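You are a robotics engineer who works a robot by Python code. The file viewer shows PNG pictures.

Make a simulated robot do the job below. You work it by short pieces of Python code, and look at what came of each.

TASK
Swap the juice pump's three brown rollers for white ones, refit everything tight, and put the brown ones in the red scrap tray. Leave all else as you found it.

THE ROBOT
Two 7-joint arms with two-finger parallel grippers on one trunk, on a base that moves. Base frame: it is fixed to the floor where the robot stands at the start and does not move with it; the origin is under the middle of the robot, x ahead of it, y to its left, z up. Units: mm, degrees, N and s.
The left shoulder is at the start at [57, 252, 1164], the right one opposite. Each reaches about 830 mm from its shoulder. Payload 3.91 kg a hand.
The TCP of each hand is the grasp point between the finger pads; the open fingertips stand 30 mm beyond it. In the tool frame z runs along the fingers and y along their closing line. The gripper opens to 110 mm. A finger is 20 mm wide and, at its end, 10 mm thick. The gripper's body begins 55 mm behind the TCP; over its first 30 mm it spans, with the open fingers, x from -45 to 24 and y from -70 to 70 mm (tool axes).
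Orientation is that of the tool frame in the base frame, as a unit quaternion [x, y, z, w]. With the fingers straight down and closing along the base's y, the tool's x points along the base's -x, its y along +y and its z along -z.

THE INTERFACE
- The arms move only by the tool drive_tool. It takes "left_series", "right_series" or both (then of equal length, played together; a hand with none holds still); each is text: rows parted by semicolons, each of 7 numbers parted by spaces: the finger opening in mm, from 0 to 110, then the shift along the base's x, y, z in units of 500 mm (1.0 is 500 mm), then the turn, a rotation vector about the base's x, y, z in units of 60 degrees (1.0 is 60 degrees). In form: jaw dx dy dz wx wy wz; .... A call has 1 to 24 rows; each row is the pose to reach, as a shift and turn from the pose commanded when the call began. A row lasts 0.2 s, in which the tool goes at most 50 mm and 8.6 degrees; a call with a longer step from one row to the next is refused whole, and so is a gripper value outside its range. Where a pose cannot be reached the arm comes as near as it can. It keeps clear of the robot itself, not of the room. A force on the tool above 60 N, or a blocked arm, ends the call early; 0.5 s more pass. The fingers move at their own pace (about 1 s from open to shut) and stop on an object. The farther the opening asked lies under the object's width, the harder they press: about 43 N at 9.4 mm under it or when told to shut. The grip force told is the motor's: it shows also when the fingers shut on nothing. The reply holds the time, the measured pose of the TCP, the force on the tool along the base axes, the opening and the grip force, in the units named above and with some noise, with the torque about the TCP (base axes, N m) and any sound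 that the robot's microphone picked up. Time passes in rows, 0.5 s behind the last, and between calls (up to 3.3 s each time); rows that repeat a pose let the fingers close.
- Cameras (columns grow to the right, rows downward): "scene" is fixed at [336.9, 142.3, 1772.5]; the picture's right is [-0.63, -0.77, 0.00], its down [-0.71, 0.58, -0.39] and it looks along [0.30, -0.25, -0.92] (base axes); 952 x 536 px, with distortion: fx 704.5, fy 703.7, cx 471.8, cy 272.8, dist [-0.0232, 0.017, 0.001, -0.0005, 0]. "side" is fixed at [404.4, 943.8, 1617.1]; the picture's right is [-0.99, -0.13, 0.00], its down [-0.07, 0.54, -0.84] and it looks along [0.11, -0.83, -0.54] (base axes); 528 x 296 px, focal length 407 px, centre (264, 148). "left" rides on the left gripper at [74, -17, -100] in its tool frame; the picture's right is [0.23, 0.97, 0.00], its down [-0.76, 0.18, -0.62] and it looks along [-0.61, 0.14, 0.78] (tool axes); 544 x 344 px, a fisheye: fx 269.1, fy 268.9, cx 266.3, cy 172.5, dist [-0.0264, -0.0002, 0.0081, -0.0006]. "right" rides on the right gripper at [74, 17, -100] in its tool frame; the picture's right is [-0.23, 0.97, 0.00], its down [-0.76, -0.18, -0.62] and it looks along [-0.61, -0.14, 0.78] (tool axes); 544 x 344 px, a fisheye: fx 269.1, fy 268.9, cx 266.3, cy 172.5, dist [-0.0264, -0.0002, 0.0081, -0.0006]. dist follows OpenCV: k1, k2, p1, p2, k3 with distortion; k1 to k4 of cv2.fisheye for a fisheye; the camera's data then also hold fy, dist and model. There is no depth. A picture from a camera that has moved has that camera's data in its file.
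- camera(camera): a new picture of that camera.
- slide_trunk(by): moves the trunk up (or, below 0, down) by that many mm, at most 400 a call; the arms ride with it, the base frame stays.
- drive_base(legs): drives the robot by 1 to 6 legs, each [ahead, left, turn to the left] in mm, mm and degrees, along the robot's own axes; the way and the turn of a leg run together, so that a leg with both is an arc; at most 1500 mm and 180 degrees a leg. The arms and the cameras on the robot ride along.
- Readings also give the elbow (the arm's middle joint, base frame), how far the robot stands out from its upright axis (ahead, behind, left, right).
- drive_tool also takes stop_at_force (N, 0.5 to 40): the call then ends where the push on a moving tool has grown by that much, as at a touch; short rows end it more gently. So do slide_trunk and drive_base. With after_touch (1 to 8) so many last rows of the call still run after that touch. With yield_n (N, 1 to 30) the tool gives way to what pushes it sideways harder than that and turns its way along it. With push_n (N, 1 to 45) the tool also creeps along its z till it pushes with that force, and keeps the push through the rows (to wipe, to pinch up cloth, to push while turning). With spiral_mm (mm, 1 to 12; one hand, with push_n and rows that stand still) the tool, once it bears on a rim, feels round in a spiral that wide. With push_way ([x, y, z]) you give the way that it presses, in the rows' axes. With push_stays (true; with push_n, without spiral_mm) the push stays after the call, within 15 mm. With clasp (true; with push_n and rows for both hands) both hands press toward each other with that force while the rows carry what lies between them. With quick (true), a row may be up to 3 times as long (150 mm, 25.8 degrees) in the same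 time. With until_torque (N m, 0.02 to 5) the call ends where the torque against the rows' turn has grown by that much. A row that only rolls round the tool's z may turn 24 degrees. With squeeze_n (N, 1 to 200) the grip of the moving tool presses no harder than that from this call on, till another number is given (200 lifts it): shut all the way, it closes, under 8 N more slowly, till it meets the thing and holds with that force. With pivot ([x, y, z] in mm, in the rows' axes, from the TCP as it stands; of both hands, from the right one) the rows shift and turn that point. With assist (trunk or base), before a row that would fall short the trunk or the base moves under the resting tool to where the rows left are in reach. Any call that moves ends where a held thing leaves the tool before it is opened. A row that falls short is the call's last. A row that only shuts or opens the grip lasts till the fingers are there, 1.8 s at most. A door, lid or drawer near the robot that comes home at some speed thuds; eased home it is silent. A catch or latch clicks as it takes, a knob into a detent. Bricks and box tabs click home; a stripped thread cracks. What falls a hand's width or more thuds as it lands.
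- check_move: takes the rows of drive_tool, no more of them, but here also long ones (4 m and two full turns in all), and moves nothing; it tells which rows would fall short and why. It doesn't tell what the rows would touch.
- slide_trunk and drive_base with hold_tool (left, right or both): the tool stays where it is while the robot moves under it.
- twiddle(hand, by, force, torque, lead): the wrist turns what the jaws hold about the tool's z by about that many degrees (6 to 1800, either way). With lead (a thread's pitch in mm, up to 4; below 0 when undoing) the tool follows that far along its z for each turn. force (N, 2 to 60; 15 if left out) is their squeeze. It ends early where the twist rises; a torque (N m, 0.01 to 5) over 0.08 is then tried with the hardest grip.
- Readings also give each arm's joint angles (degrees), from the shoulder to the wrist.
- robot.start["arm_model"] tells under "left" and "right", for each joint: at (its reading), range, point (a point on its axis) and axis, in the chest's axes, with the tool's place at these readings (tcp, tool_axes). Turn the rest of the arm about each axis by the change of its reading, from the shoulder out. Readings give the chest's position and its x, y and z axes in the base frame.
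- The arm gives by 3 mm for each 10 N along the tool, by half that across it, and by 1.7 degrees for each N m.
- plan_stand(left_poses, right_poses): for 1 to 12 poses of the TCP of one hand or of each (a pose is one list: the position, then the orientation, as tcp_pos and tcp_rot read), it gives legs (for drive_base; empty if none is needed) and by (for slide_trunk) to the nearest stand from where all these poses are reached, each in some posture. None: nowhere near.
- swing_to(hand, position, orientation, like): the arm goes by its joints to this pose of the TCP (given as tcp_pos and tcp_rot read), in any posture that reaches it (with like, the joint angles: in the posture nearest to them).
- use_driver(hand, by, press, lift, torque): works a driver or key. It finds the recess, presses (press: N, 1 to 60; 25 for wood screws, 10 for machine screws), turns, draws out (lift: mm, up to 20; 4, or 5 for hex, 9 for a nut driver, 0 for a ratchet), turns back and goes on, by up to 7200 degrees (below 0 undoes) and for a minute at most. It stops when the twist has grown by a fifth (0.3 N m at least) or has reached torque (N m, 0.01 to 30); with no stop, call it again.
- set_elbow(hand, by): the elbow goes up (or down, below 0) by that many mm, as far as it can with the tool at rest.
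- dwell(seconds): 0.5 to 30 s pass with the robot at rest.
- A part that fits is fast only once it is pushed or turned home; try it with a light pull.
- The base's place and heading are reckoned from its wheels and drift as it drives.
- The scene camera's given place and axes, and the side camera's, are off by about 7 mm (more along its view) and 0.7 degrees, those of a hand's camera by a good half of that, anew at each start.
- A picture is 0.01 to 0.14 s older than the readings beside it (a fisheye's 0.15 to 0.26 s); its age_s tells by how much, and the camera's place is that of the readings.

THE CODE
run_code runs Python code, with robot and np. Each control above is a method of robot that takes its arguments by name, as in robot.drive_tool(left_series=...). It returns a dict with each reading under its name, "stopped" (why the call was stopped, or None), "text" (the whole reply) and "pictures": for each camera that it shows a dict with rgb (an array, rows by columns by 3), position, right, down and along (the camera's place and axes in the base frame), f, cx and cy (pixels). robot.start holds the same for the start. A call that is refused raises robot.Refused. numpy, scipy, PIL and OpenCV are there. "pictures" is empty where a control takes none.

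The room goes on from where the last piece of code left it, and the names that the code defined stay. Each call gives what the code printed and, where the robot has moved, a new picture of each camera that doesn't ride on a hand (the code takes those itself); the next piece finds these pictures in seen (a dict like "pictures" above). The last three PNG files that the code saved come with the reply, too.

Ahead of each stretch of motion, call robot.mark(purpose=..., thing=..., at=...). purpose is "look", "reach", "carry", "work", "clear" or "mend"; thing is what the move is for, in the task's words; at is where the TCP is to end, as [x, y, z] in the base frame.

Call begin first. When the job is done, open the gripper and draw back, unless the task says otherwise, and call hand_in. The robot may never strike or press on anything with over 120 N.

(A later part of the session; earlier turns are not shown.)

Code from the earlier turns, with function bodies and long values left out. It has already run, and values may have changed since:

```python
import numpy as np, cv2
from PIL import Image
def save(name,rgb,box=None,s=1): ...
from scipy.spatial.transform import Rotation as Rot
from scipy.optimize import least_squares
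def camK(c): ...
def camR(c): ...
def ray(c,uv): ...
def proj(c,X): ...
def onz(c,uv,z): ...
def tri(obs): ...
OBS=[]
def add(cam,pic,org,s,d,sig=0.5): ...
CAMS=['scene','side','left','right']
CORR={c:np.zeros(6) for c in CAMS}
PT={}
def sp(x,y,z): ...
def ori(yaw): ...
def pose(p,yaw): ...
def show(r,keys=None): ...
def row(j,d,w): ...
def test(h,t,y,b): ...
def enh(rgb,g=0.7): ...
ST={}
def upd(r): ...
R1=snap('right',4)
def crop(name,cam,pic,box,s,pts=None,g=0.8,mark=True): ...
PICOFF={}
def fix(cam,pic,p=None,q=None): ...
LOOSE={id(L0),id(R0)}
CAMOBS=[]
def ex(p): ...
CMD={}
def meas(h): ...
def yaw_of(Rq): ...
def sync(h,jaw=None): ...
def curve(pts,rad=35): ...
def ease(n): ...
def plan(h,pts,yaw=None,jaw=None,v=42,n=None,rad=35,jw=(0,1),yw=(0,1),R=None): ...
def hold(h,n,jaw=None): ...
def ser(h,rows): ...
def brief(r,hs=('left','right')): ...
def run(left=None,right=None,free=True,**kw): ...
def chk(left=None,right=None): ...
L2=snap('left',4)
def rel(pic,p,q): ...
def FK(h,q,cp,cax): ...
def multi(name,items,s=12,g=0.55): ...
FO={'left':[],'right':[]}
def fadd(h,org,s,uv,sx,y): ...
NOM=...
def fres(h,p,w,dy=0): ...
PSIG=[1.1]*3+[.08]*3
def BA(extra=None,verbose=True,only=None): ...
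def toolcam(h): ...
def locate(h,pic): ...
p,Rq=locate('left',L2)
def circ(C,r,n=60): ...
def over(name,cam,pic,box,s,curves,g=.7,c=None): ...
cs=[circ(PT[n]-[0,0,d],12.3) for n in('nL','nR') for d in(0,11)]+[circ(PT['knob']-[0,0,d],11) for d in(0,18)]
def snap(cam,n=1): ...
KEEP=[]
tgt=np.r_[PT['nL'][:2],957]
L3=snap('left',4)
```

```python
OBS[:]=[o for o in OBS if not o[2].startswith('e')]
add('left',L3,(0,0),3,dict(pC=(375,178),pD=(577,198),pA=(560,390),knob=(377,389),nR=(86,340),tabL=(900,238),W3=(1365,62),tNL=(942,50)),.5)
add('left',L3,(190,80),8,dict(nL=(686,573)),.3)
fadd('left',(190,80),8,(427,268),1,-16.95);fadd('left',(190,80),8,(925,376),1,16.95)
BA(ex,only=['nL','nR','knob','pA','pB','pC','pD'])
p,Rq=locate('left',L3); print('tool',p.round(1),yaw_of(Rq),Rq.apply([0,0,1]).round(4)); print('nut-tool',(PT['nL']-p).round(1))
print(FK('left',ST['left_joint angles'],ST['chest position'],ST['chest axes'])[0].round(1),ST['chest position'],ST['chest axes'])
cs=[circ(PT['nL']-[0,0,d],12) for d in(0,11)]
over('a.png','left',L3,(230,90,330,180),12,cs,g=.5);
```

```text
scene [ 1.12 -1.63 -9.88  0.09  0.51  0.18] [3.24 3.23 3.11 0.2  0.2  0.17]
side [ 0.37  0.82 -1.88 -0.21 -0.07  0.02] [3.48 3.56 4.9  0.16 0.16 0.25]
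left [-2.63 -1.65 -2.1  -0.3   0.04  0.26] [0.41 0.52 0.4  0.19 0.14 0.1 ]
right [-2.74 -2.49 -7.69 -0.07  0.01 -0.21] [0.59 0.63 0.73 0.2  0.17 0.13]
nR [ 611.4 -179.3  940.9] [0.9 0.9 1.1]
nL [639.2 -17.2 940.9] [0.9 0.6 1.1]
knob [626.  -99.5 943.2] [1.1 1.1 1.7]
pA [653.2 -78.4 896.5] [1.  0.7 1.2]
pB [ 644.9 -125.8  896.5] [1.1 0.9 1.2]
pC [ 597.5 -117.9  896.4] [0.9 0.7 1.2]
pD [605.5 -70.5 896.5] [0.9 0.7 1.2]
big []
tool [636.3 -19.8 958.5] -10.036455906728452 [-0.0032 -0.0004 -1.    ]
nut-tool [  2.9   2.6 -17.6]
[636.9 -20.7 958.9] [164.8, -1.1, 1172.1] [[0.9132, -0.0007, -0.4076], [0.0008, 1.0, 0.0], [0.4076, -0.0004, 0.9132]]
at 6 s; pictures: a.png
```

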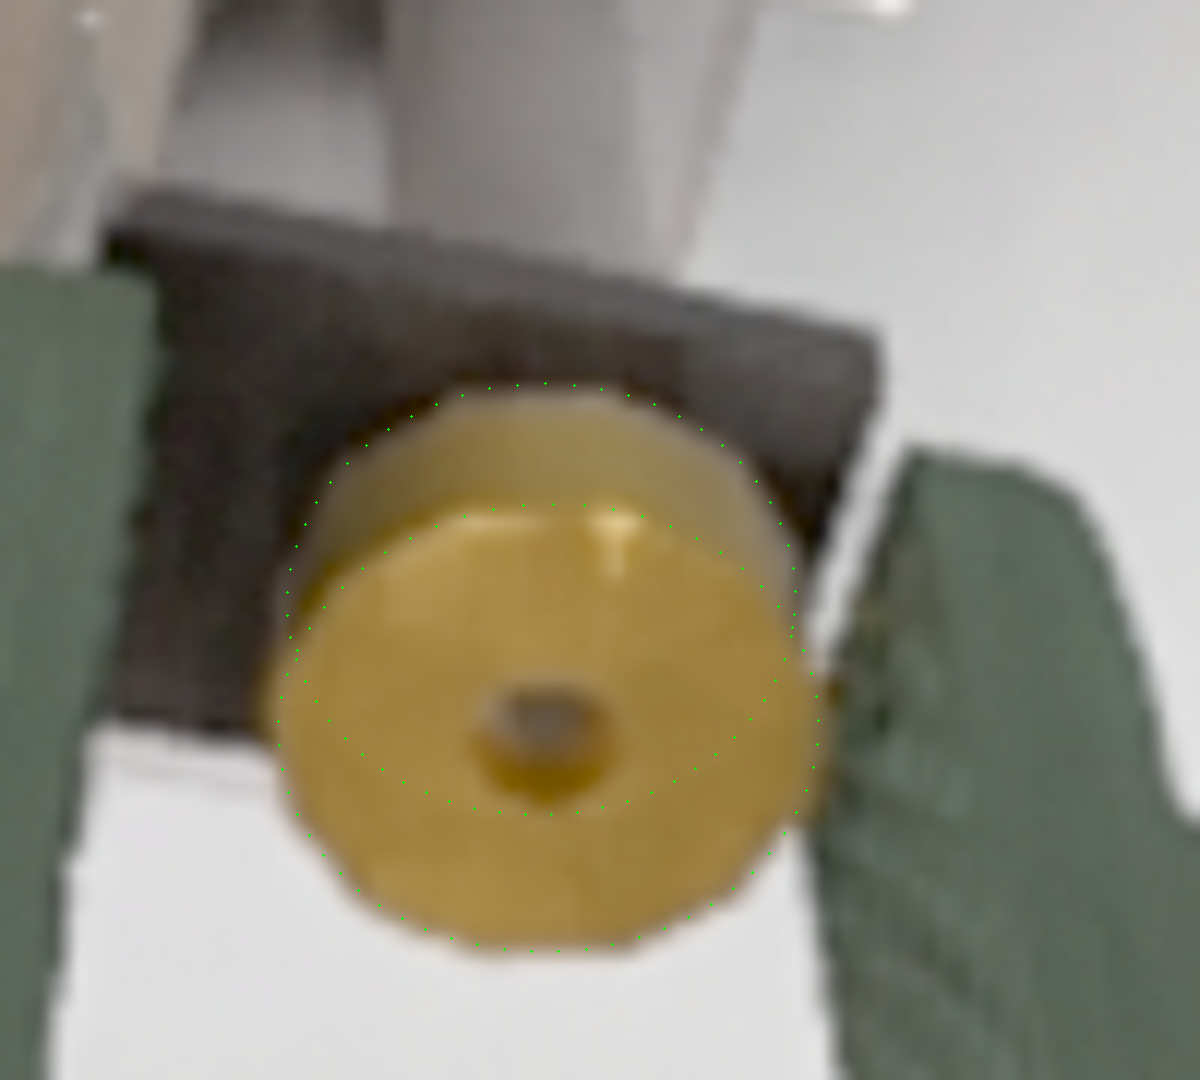

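```python
def ortho(c,rgb,C,half,res=.2):
    n=int(round(2*half/res))+1; g=np.linspace(-half,half,n); X,Y=np.meshgrid(g,g)   # cols: +x, rows: +y
    Pw=np.c_[C[0]+X.ravel(),C[1]+Y.ravel(),np.full(X.size,C[2])]
    uv=proj(c,Pw).astype(np.float32).reshape(n,n,2)
    return cv2.remap(np.asarray(rgb),uv[...,0],uv[...,1],cv2.INTER_CUBIC)
RAD=dict(nL=9,nR=9,knob=12,pA=6,pB=6,pC=6,pD=6,tabL=8,W1=12,W2=12,W3=12)
def track(cam,pic,rcam,ref,names,search=5,addobs=True,thr=.8):
    c=fix(cam,pic);cr=fix(rcam,ref); out={}
    for n in names:
        rr=RAD.get(n,8); u0=proj(c,PT[n])[0]
        if not(8<u0[0]<pic['rgb'].shape[1]-8 and 8<u0[1]<pic['rgb'].shape[0]-8): continue
        T=ortho(cr,ref['rgb'],PT[n],rr).astype(np.float32); I=ortho(c,pic['rgb'],PT[n],rr+search).astype(np.float32)
        m=cv2.matchTemplate(I,T,cv2.TM_CCOEFF_NORMED); _,sc,_,loc=cv2.minMaxLoc(m)
        d=np.array(loc)*.2-search; out[n]=(d.round(1).tolist(),round(sc,2))
        if addobs and sc>thr: OBS.append((cam,pic,n,proj(c,PT[n]+np.r_[d,0])[0],.5))
    print('track',out)
def pnp(cam,pic):
    g=[o for o in OBS if o[1] is pic and o[2] in PT]
    X=np.array([PT[o[2]] for o in g]);uv=np.array([o[3] for o in g]);sg=np.array([o[4] for o in g])[:,None]
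    s=least_squares(lambda q:np.r_[((proj(fix(cam,pic,None,q),X)-uv)/sg).ravel(),q/np.array(PSIG)],np.zeros(6),loss='soft_l1',f_scale=2)
    PICOFF[id(pic)]=s.x; p,Rq=locate(cam,pic)
    print('pnp n=%d'%len(g),'tool',p.round(1),'yaw %.2f'%yaw_of(Rq),Rq.apply([0,0,1]).round(4),'rms',np.sqrt(np.mean((proj(fix(cam,pic),X)-uv)**2)).round(2),'reading',pic['tcp'][0])
    return p,Rq
c0=CMD['left']['p'].copy()
robot.mark(purpose='reach',thing='left nut of the pump cover',at=[639,-17,961])
run(left=plan('left',[c0+[0,0,3],c0+[2.6,2.4,4]],n=2,rad=2),free=False)
L4=snap('left',3)
track('left',L4,'left',L3,['nL','nR','knob','pA','pC','pD','tabL','W3']); p,Rq=pnp('left',L4); print((PT['nL']-p).round(1))
over('a.png','left',L4,(190,80,350,210),8,[circ(PT['nL'],12)],g=.6);
```

```text
t 6.3 stopped: None
  left [639.7 -17.1 961.9] yaw -10.0 err [-2.2 -2.3  0.9] [-0.1  0.2  0. ] F [0.9, -1.1, -1.0] T [0.0, 0.01, 0.01] open 33.9 grip 0.0 J [115.2, 7.6, -93.5, 79.5, 91.9, -86.9, 61.9]
  >> ["left joints allow a turn about the tool's z of: [230.0, -110.0]"]
track {'nL': ([3.2, 1.0], 0.95), 'nR': ([2.8, -0.6], 0.96), 'knob': ([3.0, 0.0], 0.99), 'pA': ([3.0, 0.6], 0.97), 'pC': ([2.4, 0.2], 0.99), 'pD': ([2.6, 0.6], 0.99), 'tabL': ([2.6, 1.2], 0.98), 'W3': ([1.6, 2.8], 0.99)}
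pnp n=8 tool [637.3 -18.7 960.7] yaw -10.00 [-0.0029 -0.0011 -1.    ] rms 0.14 reading [639.7 -17.1 961.9]
[  1.9   1.6 -19.8]
at 6 s; pictures: scene, side, a.png
```

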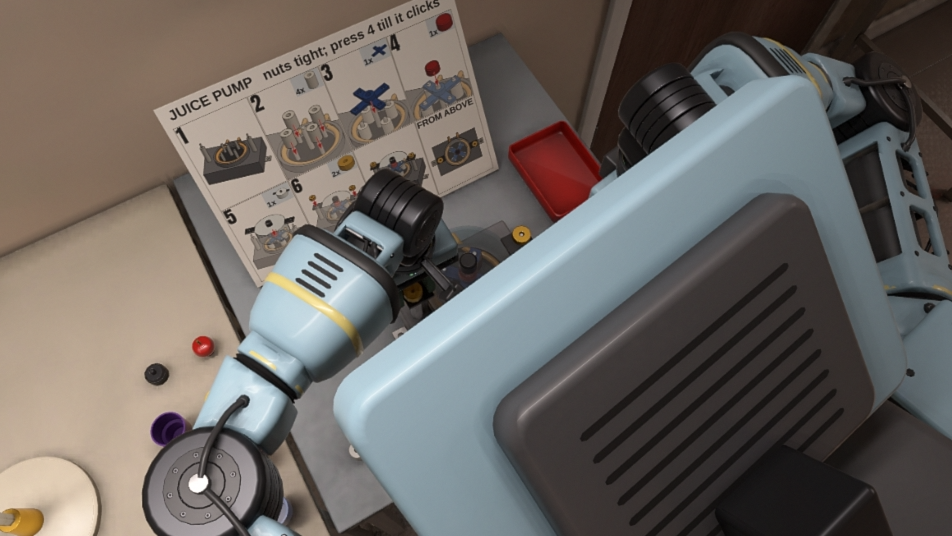

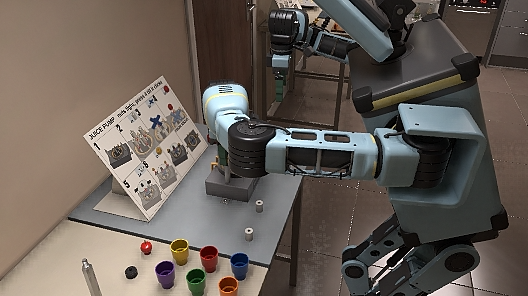

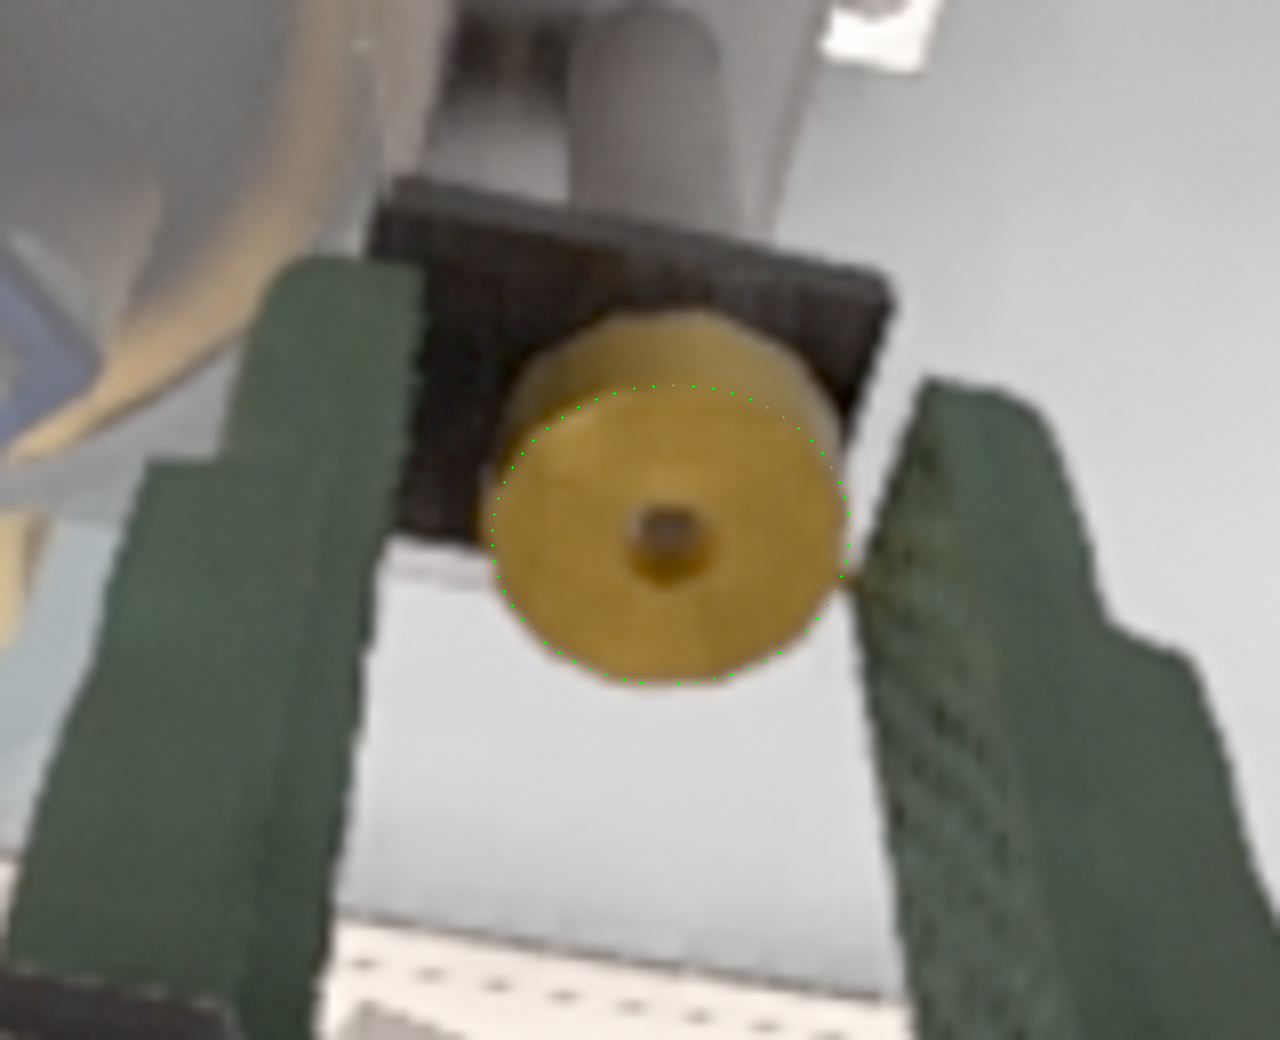

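```python
q=robot.camera(camera='left'); print({k:v for k,v in q.items() if k!='pictures'}, q['pictures']['left']['position'],q['pictures']['left']['age_s'], L4['position'])
L5=snap('left',3)
track('left',L5,'left',L3,['nL','nR','knob','pA','pC','pD','tabL','W3']); p,Rq=pnp('left',L5); print((PT['nL']-p).round(1))
```

```text
{'stopped': None, 'text': 'taken', 'taken': ''} [ 564.4  -22.6 1062.9] 0.21 [ 564.84647135  -21.76127972 1062.65840194]
track {'nL': ([3.2, 1.0], 0.95), 'nR': ([2.8, -0.6], 0.96), 'knob': ([3.0, 0.0], 0.99), 'pA': ([2.8, 0.6], 0.97), 'pC': ([2.4, 0.2], 0.99), 'pD': ([2.6, 0.6], 0.99), 'tabL': ([2.6, 1.2], 0.98), 'W3': ([1.6, 2.8], 0.99)}
pnp n=8 tool [637.3 -18.7 960.7] yaw -10.00 [-0.0028 -0.0011 -1.    ] rms 0.15 reading [639.7 -17.1 961.9]
[  1.9   1.5 -19.8]
at 6 s; pictures: none, as the robot has not moved
```

```python
r=upd(robot.dwell(seconds=0.5)); brief(r,['left'])
L5=snap('left',3); print(robot.camera(camera='left')['pictures']['left']['position'])
track('left',L5,'left',L3,['nL','nR','knob','pA','pC','pD','tabL','W3']); p,Rq=pnp('left',L5); print((PT['nL']-p).round(1))
```

```text
t 6.8 stopped: None
  left [639.6 -17.3 962. ] yaw -10.0 err [-2.3 -2.5  1. ] [0.  0.1 0. ] F [-0.2, -0.6, -0.1] T [-0.01, -0.02, 0.0] open 33.9 grip 0.0 J [115.2, 7.5, -93.5, 79.5, 91.9, -86.9, 61.9]
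[ 564.3  -22.8 1062.9]
track {'nL': ([-0.2, -0.6], 0.9), 'nR': ([-0.4, -0.2], 0.97), 'knob': ([-0.4, -0.6], 0.99), 'pA': ([-0.4, -0.4], 0.98), 'pC': ([-0.4, -0.4], 0.99), 'pD': ([-0.4, -0.6], 0.99), 'tabL': ([-0.2, -0.6], 0.97), 'W3': ([-0.4, 0.2], 0.99)}
pnp n=8 tool [639.5 -17.6 962.2] yaw -10.00 [-0.0027 -0.0003 -1.    ] rms 0.15 reading [639.6 -17.3 962. ]
[ -0.3   0.4 -21.2]
at 7 s; pictures: scene, side
```

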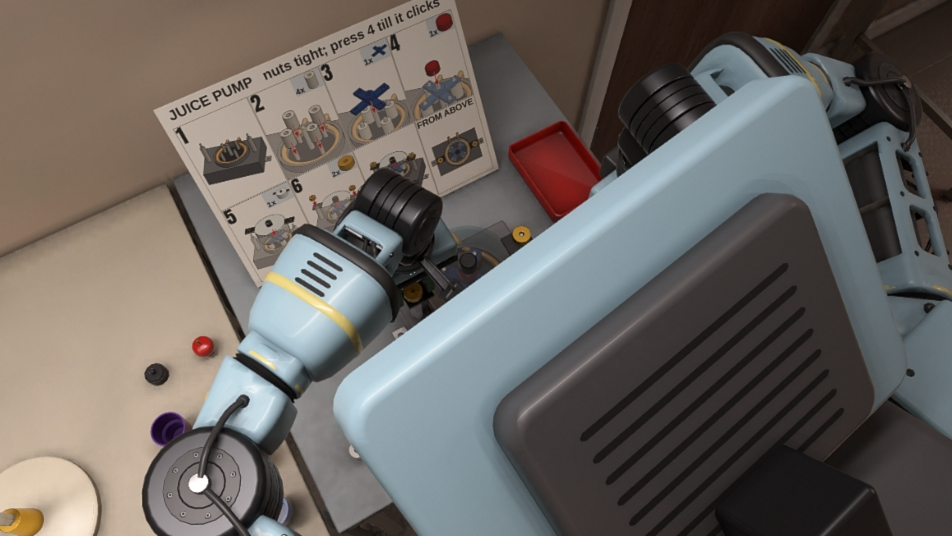

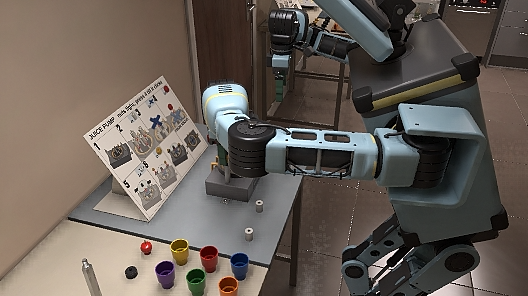

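```python
OBS[:]=[o for o in OBS if o[1] is L5 or not any(o[1] is k for k in KEEP[1:])]
sync('left',34)
robot.mark(purpose='work',thing='left nut of the pump cover',at=[639,-17,964])
r=upd(robot.twiddle(hand='left',by=-360,force=20,torque=1.0,lead=-1.5)); brief(r,['left'])
L6=snap('left',3)
track('left',L6,'left',L3,['nR','knob','pA','pC','pD','tabL','W3']); p,Rq=pnp('left',L6); print((PT['nL']-p).round(1))
crop('a.png','left',L6,(0,0,544,344),3,PT)
over('b.png','left',L6,(190,80,350,210),8,[circ(PT['nL'],12)],g=.6);
```

```text
t 37.0 stopped: None
  left [639.5 -17.2 964.1] yaw -10.0 err [-0.1  0.1  2.1] [-0.1  0.4  0. ] F [0.4, -0.9, 0.6] T [-0.01, 0.01, -0.01] open 38.1 grip 0.0 J [101.2, 6.0, -73.5, 79.5, 74.8, -102.2, 60.1]
  >> ['fingers rolled: -360.0', 'strokes: 4']
track {'nR': ([0.4, 0.0], 0.97), 'knob': ([0.4, 0.0], 0.99), 'pA': ([0.2, 0.0], 0.98), 'pC': ([0.4, 0.2], 0.99), 'pD': ([0.2, 0.2], 0.99), 'tabL': ([0.2, 0.4], 0.97), 'W3': ([-0.4, 1.4], 1.0)}
pnp n=7 tool [638.6 -17.4 963.2] yaw -9.94 [-0.0089  0.001  -1.    ] rms 0.19 reading [639.5 -17.2 964.1]
[  0.6   0.2 -22.3]
at 37 s; pictures: scene, side, a.png, b.png
```

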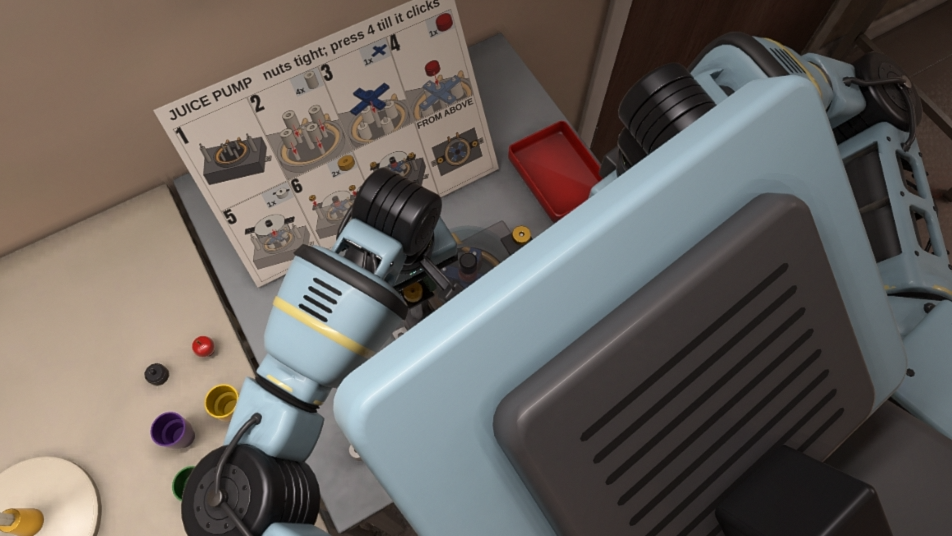

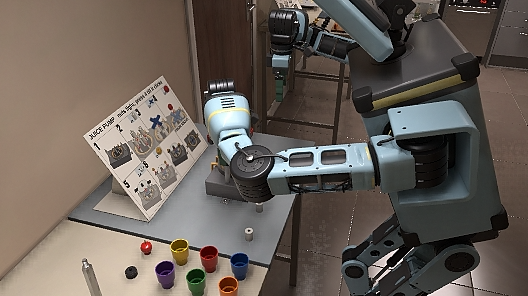

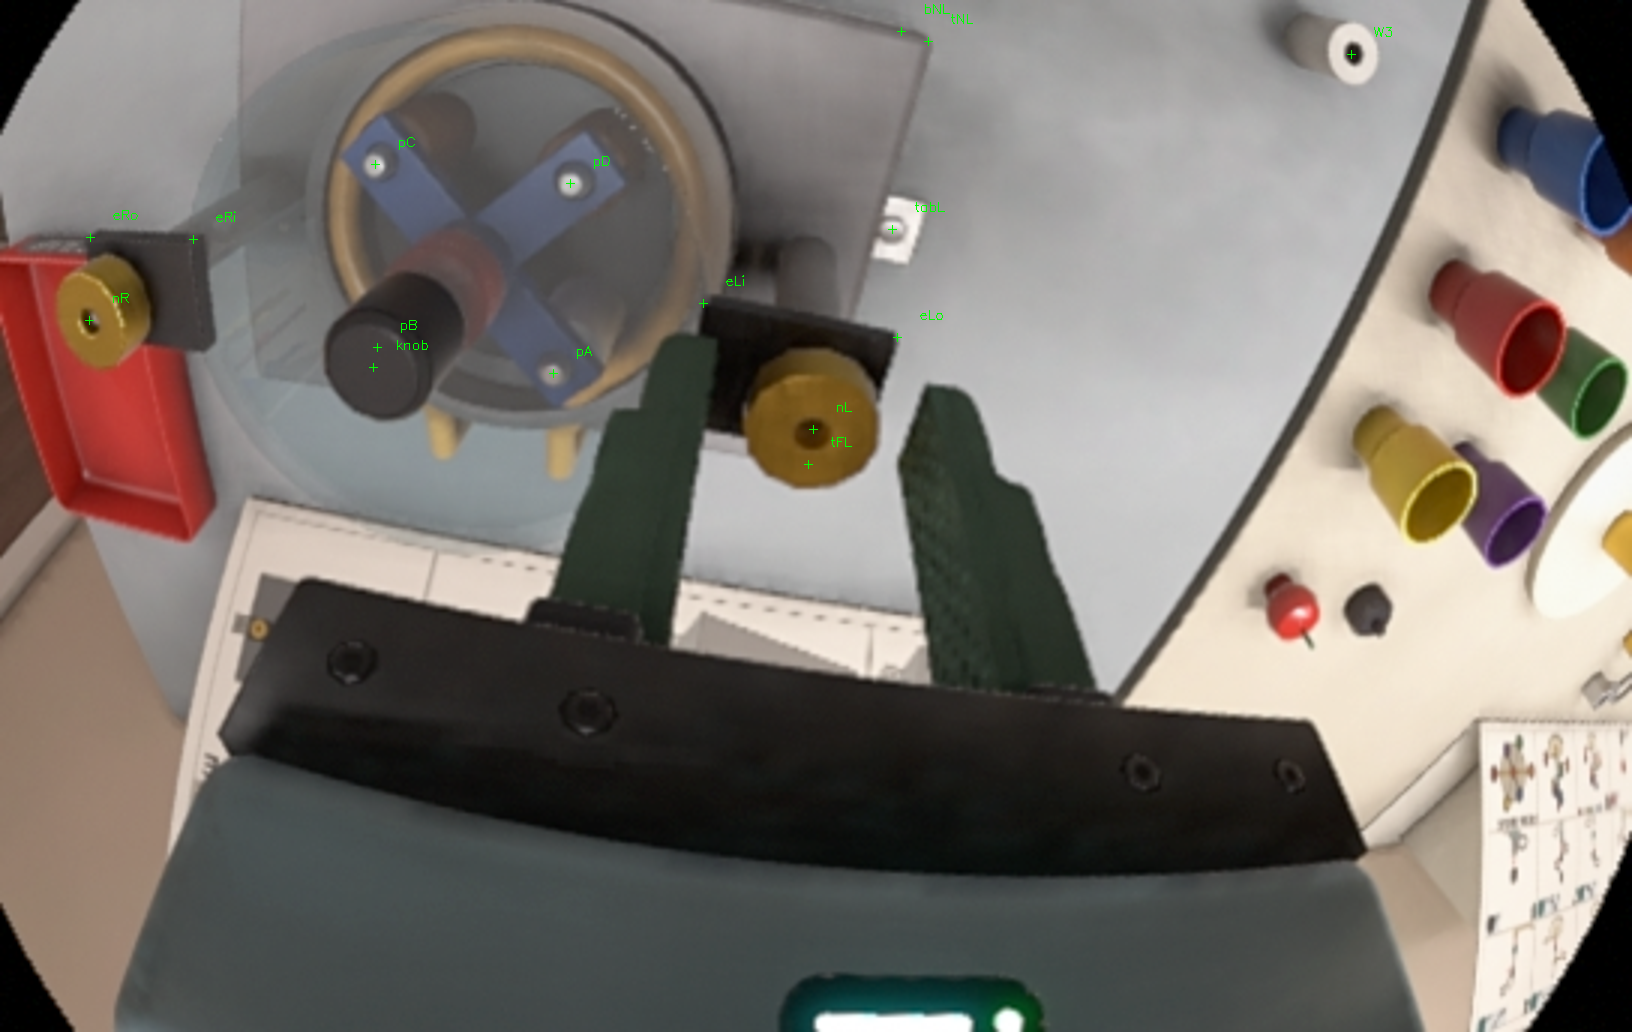

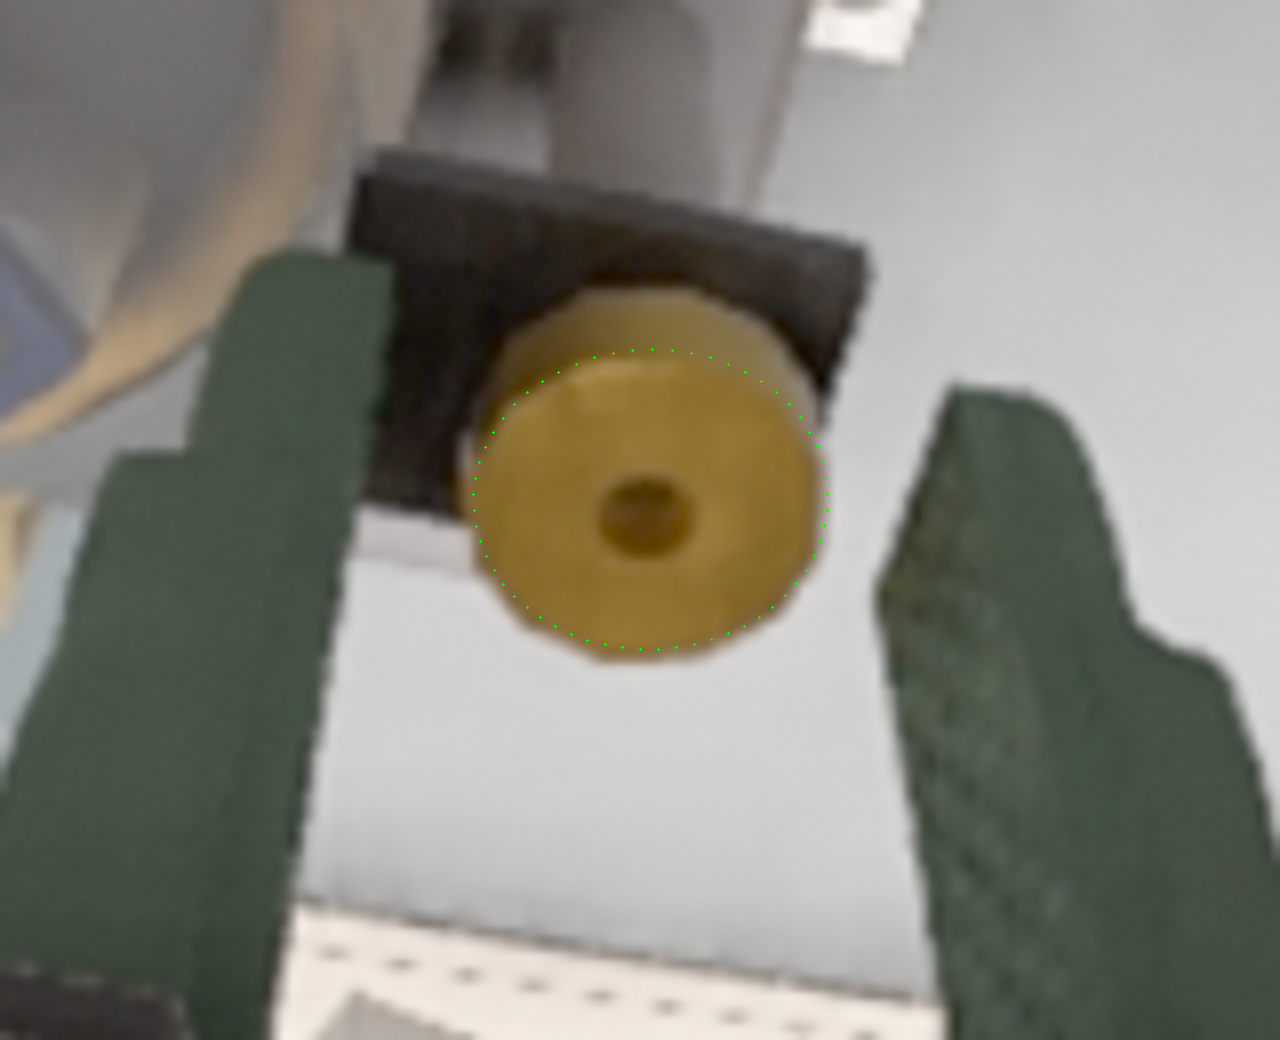

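```python
robot.mark(purpose='work',thing='left nut of the pump cover',at=[639,-17,971])
r=upd(robot.twiddle(hand='left',by=-1800,force=20,torque=1.0,lead=-1.7)); brief(r,['left'])
L7=snap('left',3)
track('left',L7,'left',L3,['nR','knob','pA','pC','pD','tabL','W3']); p,Rq=pnp('left',L7); print((PT['nL']-p).round(1))
crop('a.png','left',L7,(0,0,544,344),3,PT)
over('b.png','left',L7,(190,80,350,210),8,[circ(PT['nL'],12)],g=.6);
```

```text
t 106.8 stopped: None
  left [638.3 -17.  967.4] yaw 80.5 err [-1.3  0.3  5.4] [-0.   1.3 90.5] F [0.1, 0.9, -1.1] T [0.04, -0.01, -0.02] open 38.1 grip 0.0 J [89.1, 0.5, -54.9, 79.9, 57.0, -115.2, 144.4]
  >> ['fingers rolled: -990.0', 'strokes: 7']
track {'pA': ([-3.6, 5.0], 0.31), 'pD': ([-1.0, 0.4], 0.93), 'tabL': ([3.0, 5.0], 0.1), 'W3': ([5.0, 1.6], 0.24)}
pnp n=1 tool [639.5 -18.1 967.4] yaw 80.47 [-0.0124 -0.0182 -0.9998] rms 0.08 reading [638.3 -17.  967.4]
[ -0.3   0.9 -26.5]
at 107 s; pictures: scene, side, a.png, b.png
```

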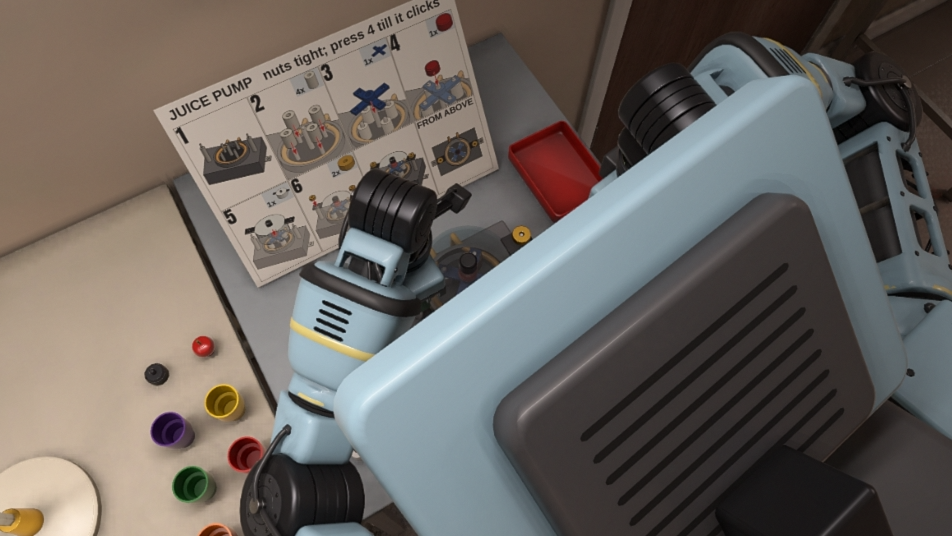

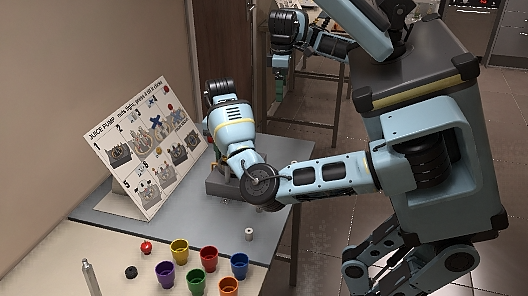

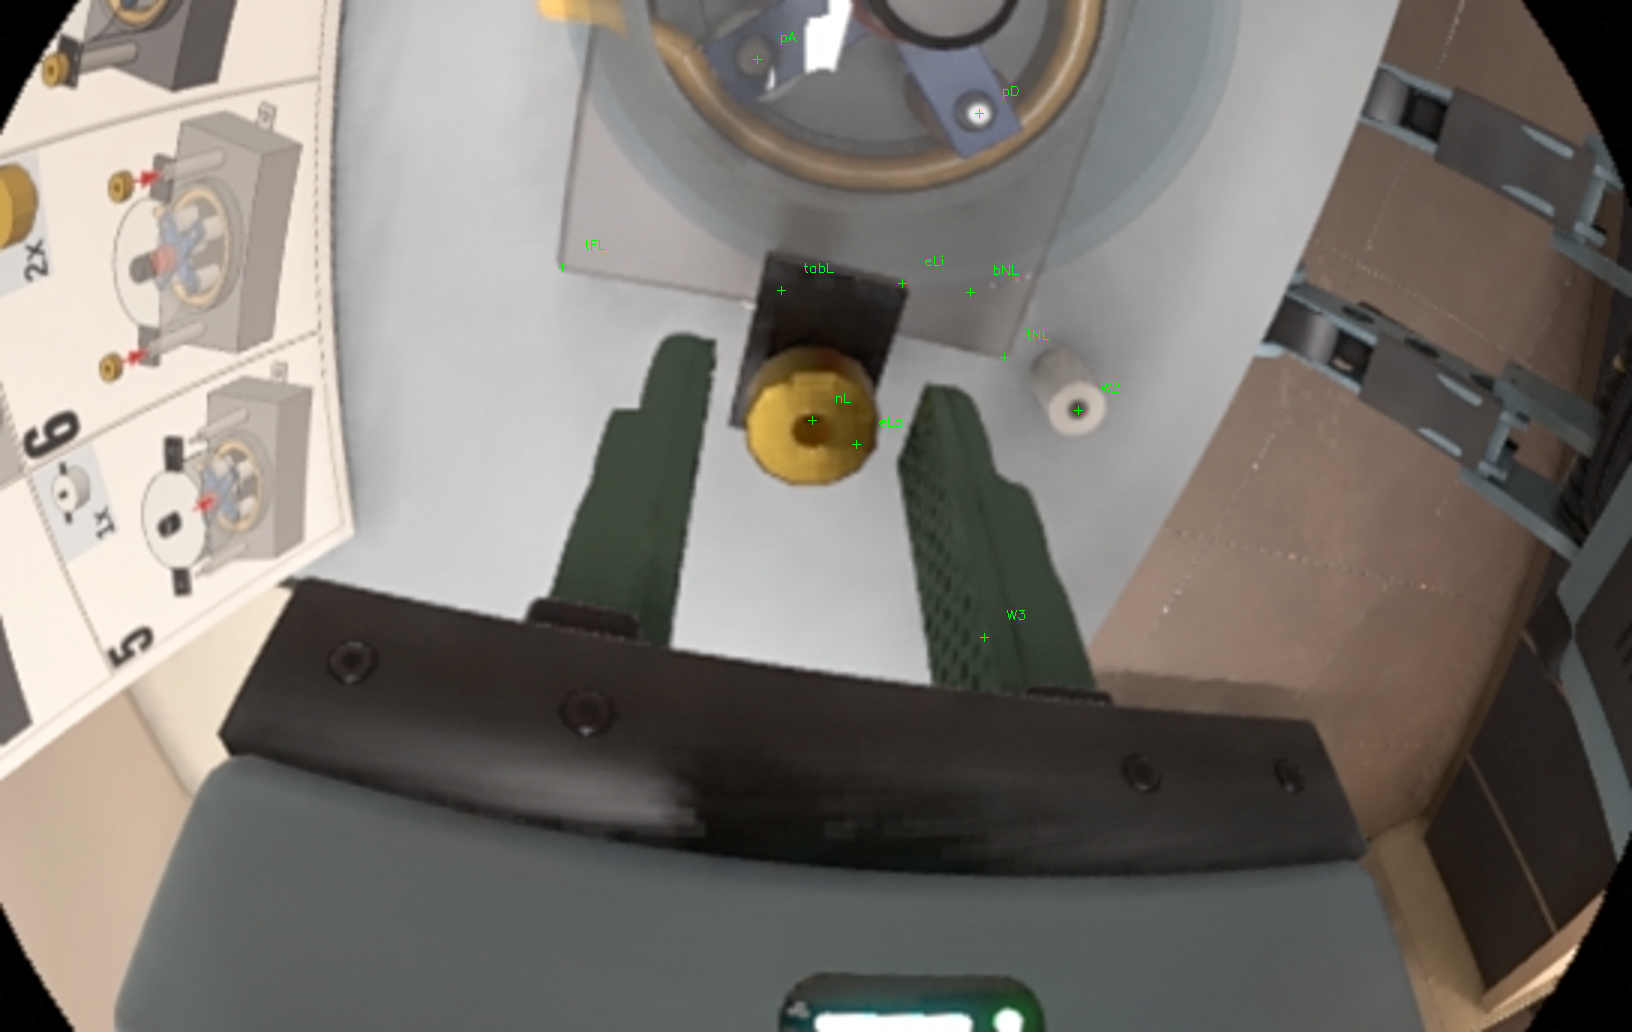

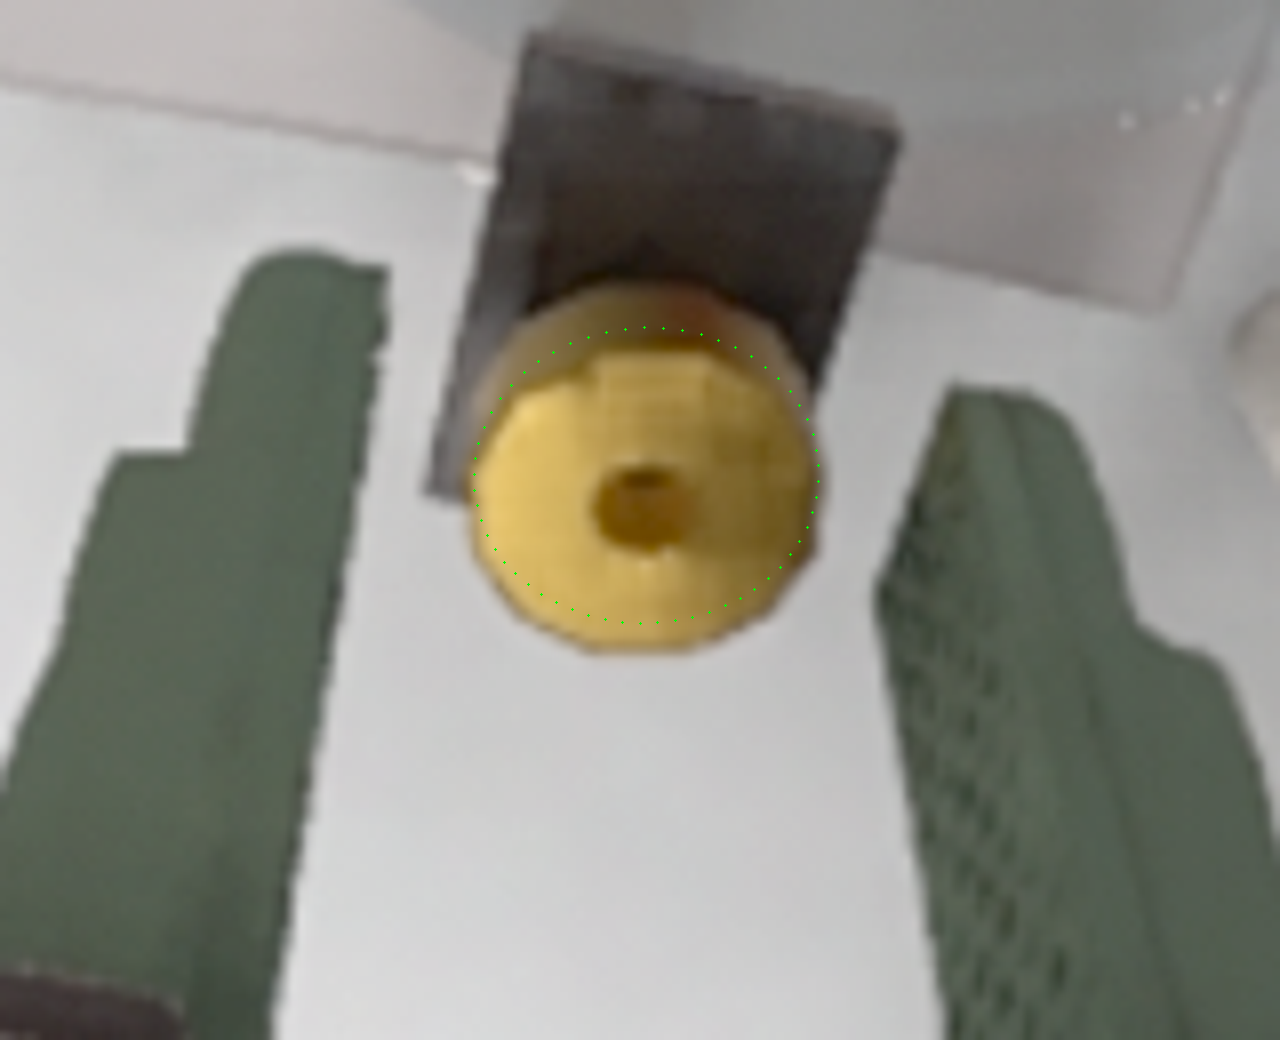

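```python
print(r['text'])
OBS[:]=[o for o in OBS if o[1] is not L7]
add('left',L7,(0,0),3,dict(pA=(753,58),pD=(979,113),W2=(1078,409),tNL=(1010,358),tFL=(557,267)),.6)
p,Rq=pnp('left',L7)
def nutz(h,pic,uv,n):
    o,d=ray(fix(h,pic),uv); s=least_squares(lambda z:(proj(fix(h,pic),[PT[n][0],PT[n][1],z[0]])[0]-uv),[940.]); return s.x.round(2),s.fun.round(2)
print(nutz('left',L7,np.array([190+645/8-.5,80+508/8-.5]),'nL'),nutz('left',L6,np.array([190+647/8-.5,80+517/8-.5]),'nL'),PT['nL'])
```

```text
clock: 106.8
left_tcp_pos: [638.3, -17.0, 967.4]
left_tcp_rot: [-0.646, 0.763, -0.002, -0.011]
left_wrist_force: [0.1, 0.9, -1.1]
left_mean force: [-0.05, 0.11, -0.01]
left_torque: [0.04, -0.01, -0.02]
left_opening: 38.1
left_finger_force: 0.0
left_joint angles: [89.1, 0.5, -54.9, 79.9, 57.0, -115.2, 144.4]
left_elbow: [490.3, 229.9, 1039.2]
right_tcp_pos: [498.0, -219.8, 1094.2]
right_tcp_rot: [0.001, 1.0, 0.0, 0.0]
right_wrist_force: [0.7, -0.1, -0.3]
right_mean force: [0.06, -0.05, -0.03]
right_torque: [0.02, 0.0, -0.03]
right_opening: 109.8
right_finger_force: 0.0
right_joint angles: [106.9, 48.7, -57.1, 127.0, -76.6, 114.7, -100.1]
right_elbow: [420.2, -485.7, 1150.2]
trunk travel left (down, up): [-425.0, 89.0]
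robot x, y, heading: [123.0, -0.3, 0.2]
stands out: [574.0, 280.0, 320.0, 561.0]
chest position: [165.3, -1.1, 1172.1]
chest axes: [[0.913, -0.0007, -0.4079], [0.0007, 1.0, 0.0], [0.4079, -0.0003, 0.913]]
fingers rolled: -990.0
strokes: 7
pnp n=5 tool [638.9 -17.6 966.2] yaw 80.46 [-0.0125 -0.018  -0.9998] rms 0.72 reading [638.3 -17.  967.4]
(array([944.29]), array([-0.66,  0.03])) (array([942.38]), array([ 0.51, -0.02])) [639.18558203 -17.19737772 940.91848611]
at 107 s; pictures: none, as the robot has not moved
```

```python
robot.mark(purpose='work',thing='left nut of the pump cover',at=[639,-17,970])
r=upd(robot.set_elbow(hand='left',by=130)); brief(r,['left']); print(ST['left_elbow'])
```

```text
t 108.5 stopped: None
  left [637.8 -17.1 967.3] yaw 80.5 err [-1.8  0.2  5.3] [-0.   1.3 90.5] F [0.7, -0.2, -1.1] T [0.0, -0.01, -0.04] open 38.1 grip 0.0 J [115.4, 8.2, -92.9, 80.0, 92.9, -86.8, 152.2]
[516.5, 267.2, 1169.9]
at 108 s; pictures: scene, side
```

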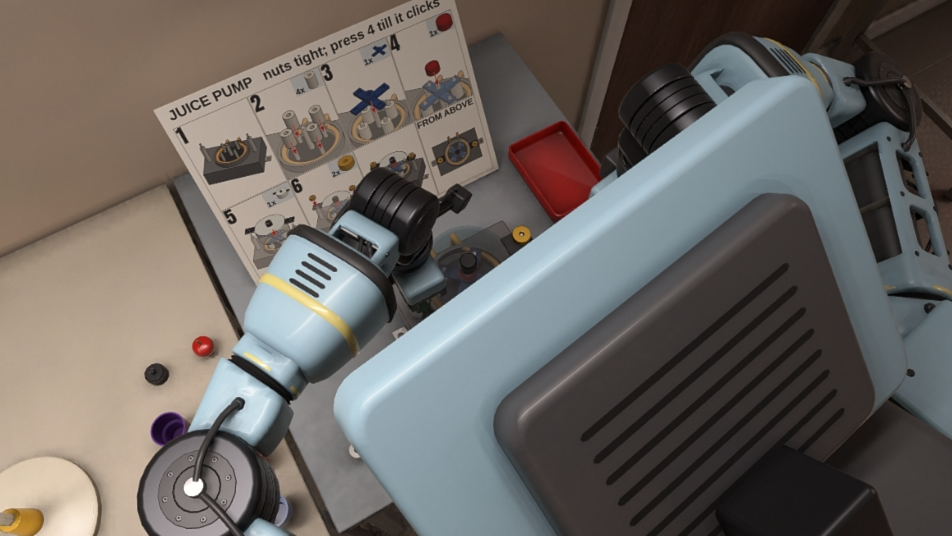

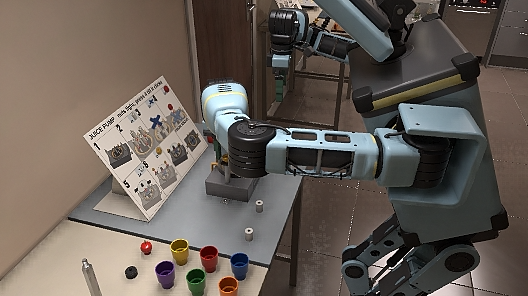

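```python
sync('left',38)
tp=np.array([639.2,-17.2,966.0]); p0=CMD['left']['p']
rows=[(38,(p0+tp)/2,Rot.from_rotvec(.5*(ori(65)*CMD['left']['R'].inv()).as_rotvec())*CMD['left']['R']),(38,tp,ori(65))]+[(38,tp,ori(y)) for y in(46,25,4,-17,-38,-59,-78,-90,-90)]
if chk(left=rows):
    run(left=rows,free=False)
    L8=snap('left',3)
    crop('a.png','left',L8,(0,0,544,344),3,PT)
    over('b.png','left',L8,(190,80,350,210),8,[circ(PT['nL']+[0,0,4],12)],g=.6);
```

```text
check: every row is in reach
t 110.9 stopped: None
  left [640.  -17.8 966. ] yaw -90.3 err [ 0.8 -0.6  0. ] [ 0.1  0.1 -0.3] F [-0.4, 0.0, 0.8] T [0.02, -0.02, 0.0] open 38.1 grip 0.1 J [114.5, 7.7, -91.7, 79.7, 90.7, -88.4, -18.3]
  >> ["left joints allow a turn about the tool's z of: [150.0, -190.0]"]
at 111 s; pictures: scene, side, a.png, b.png
```

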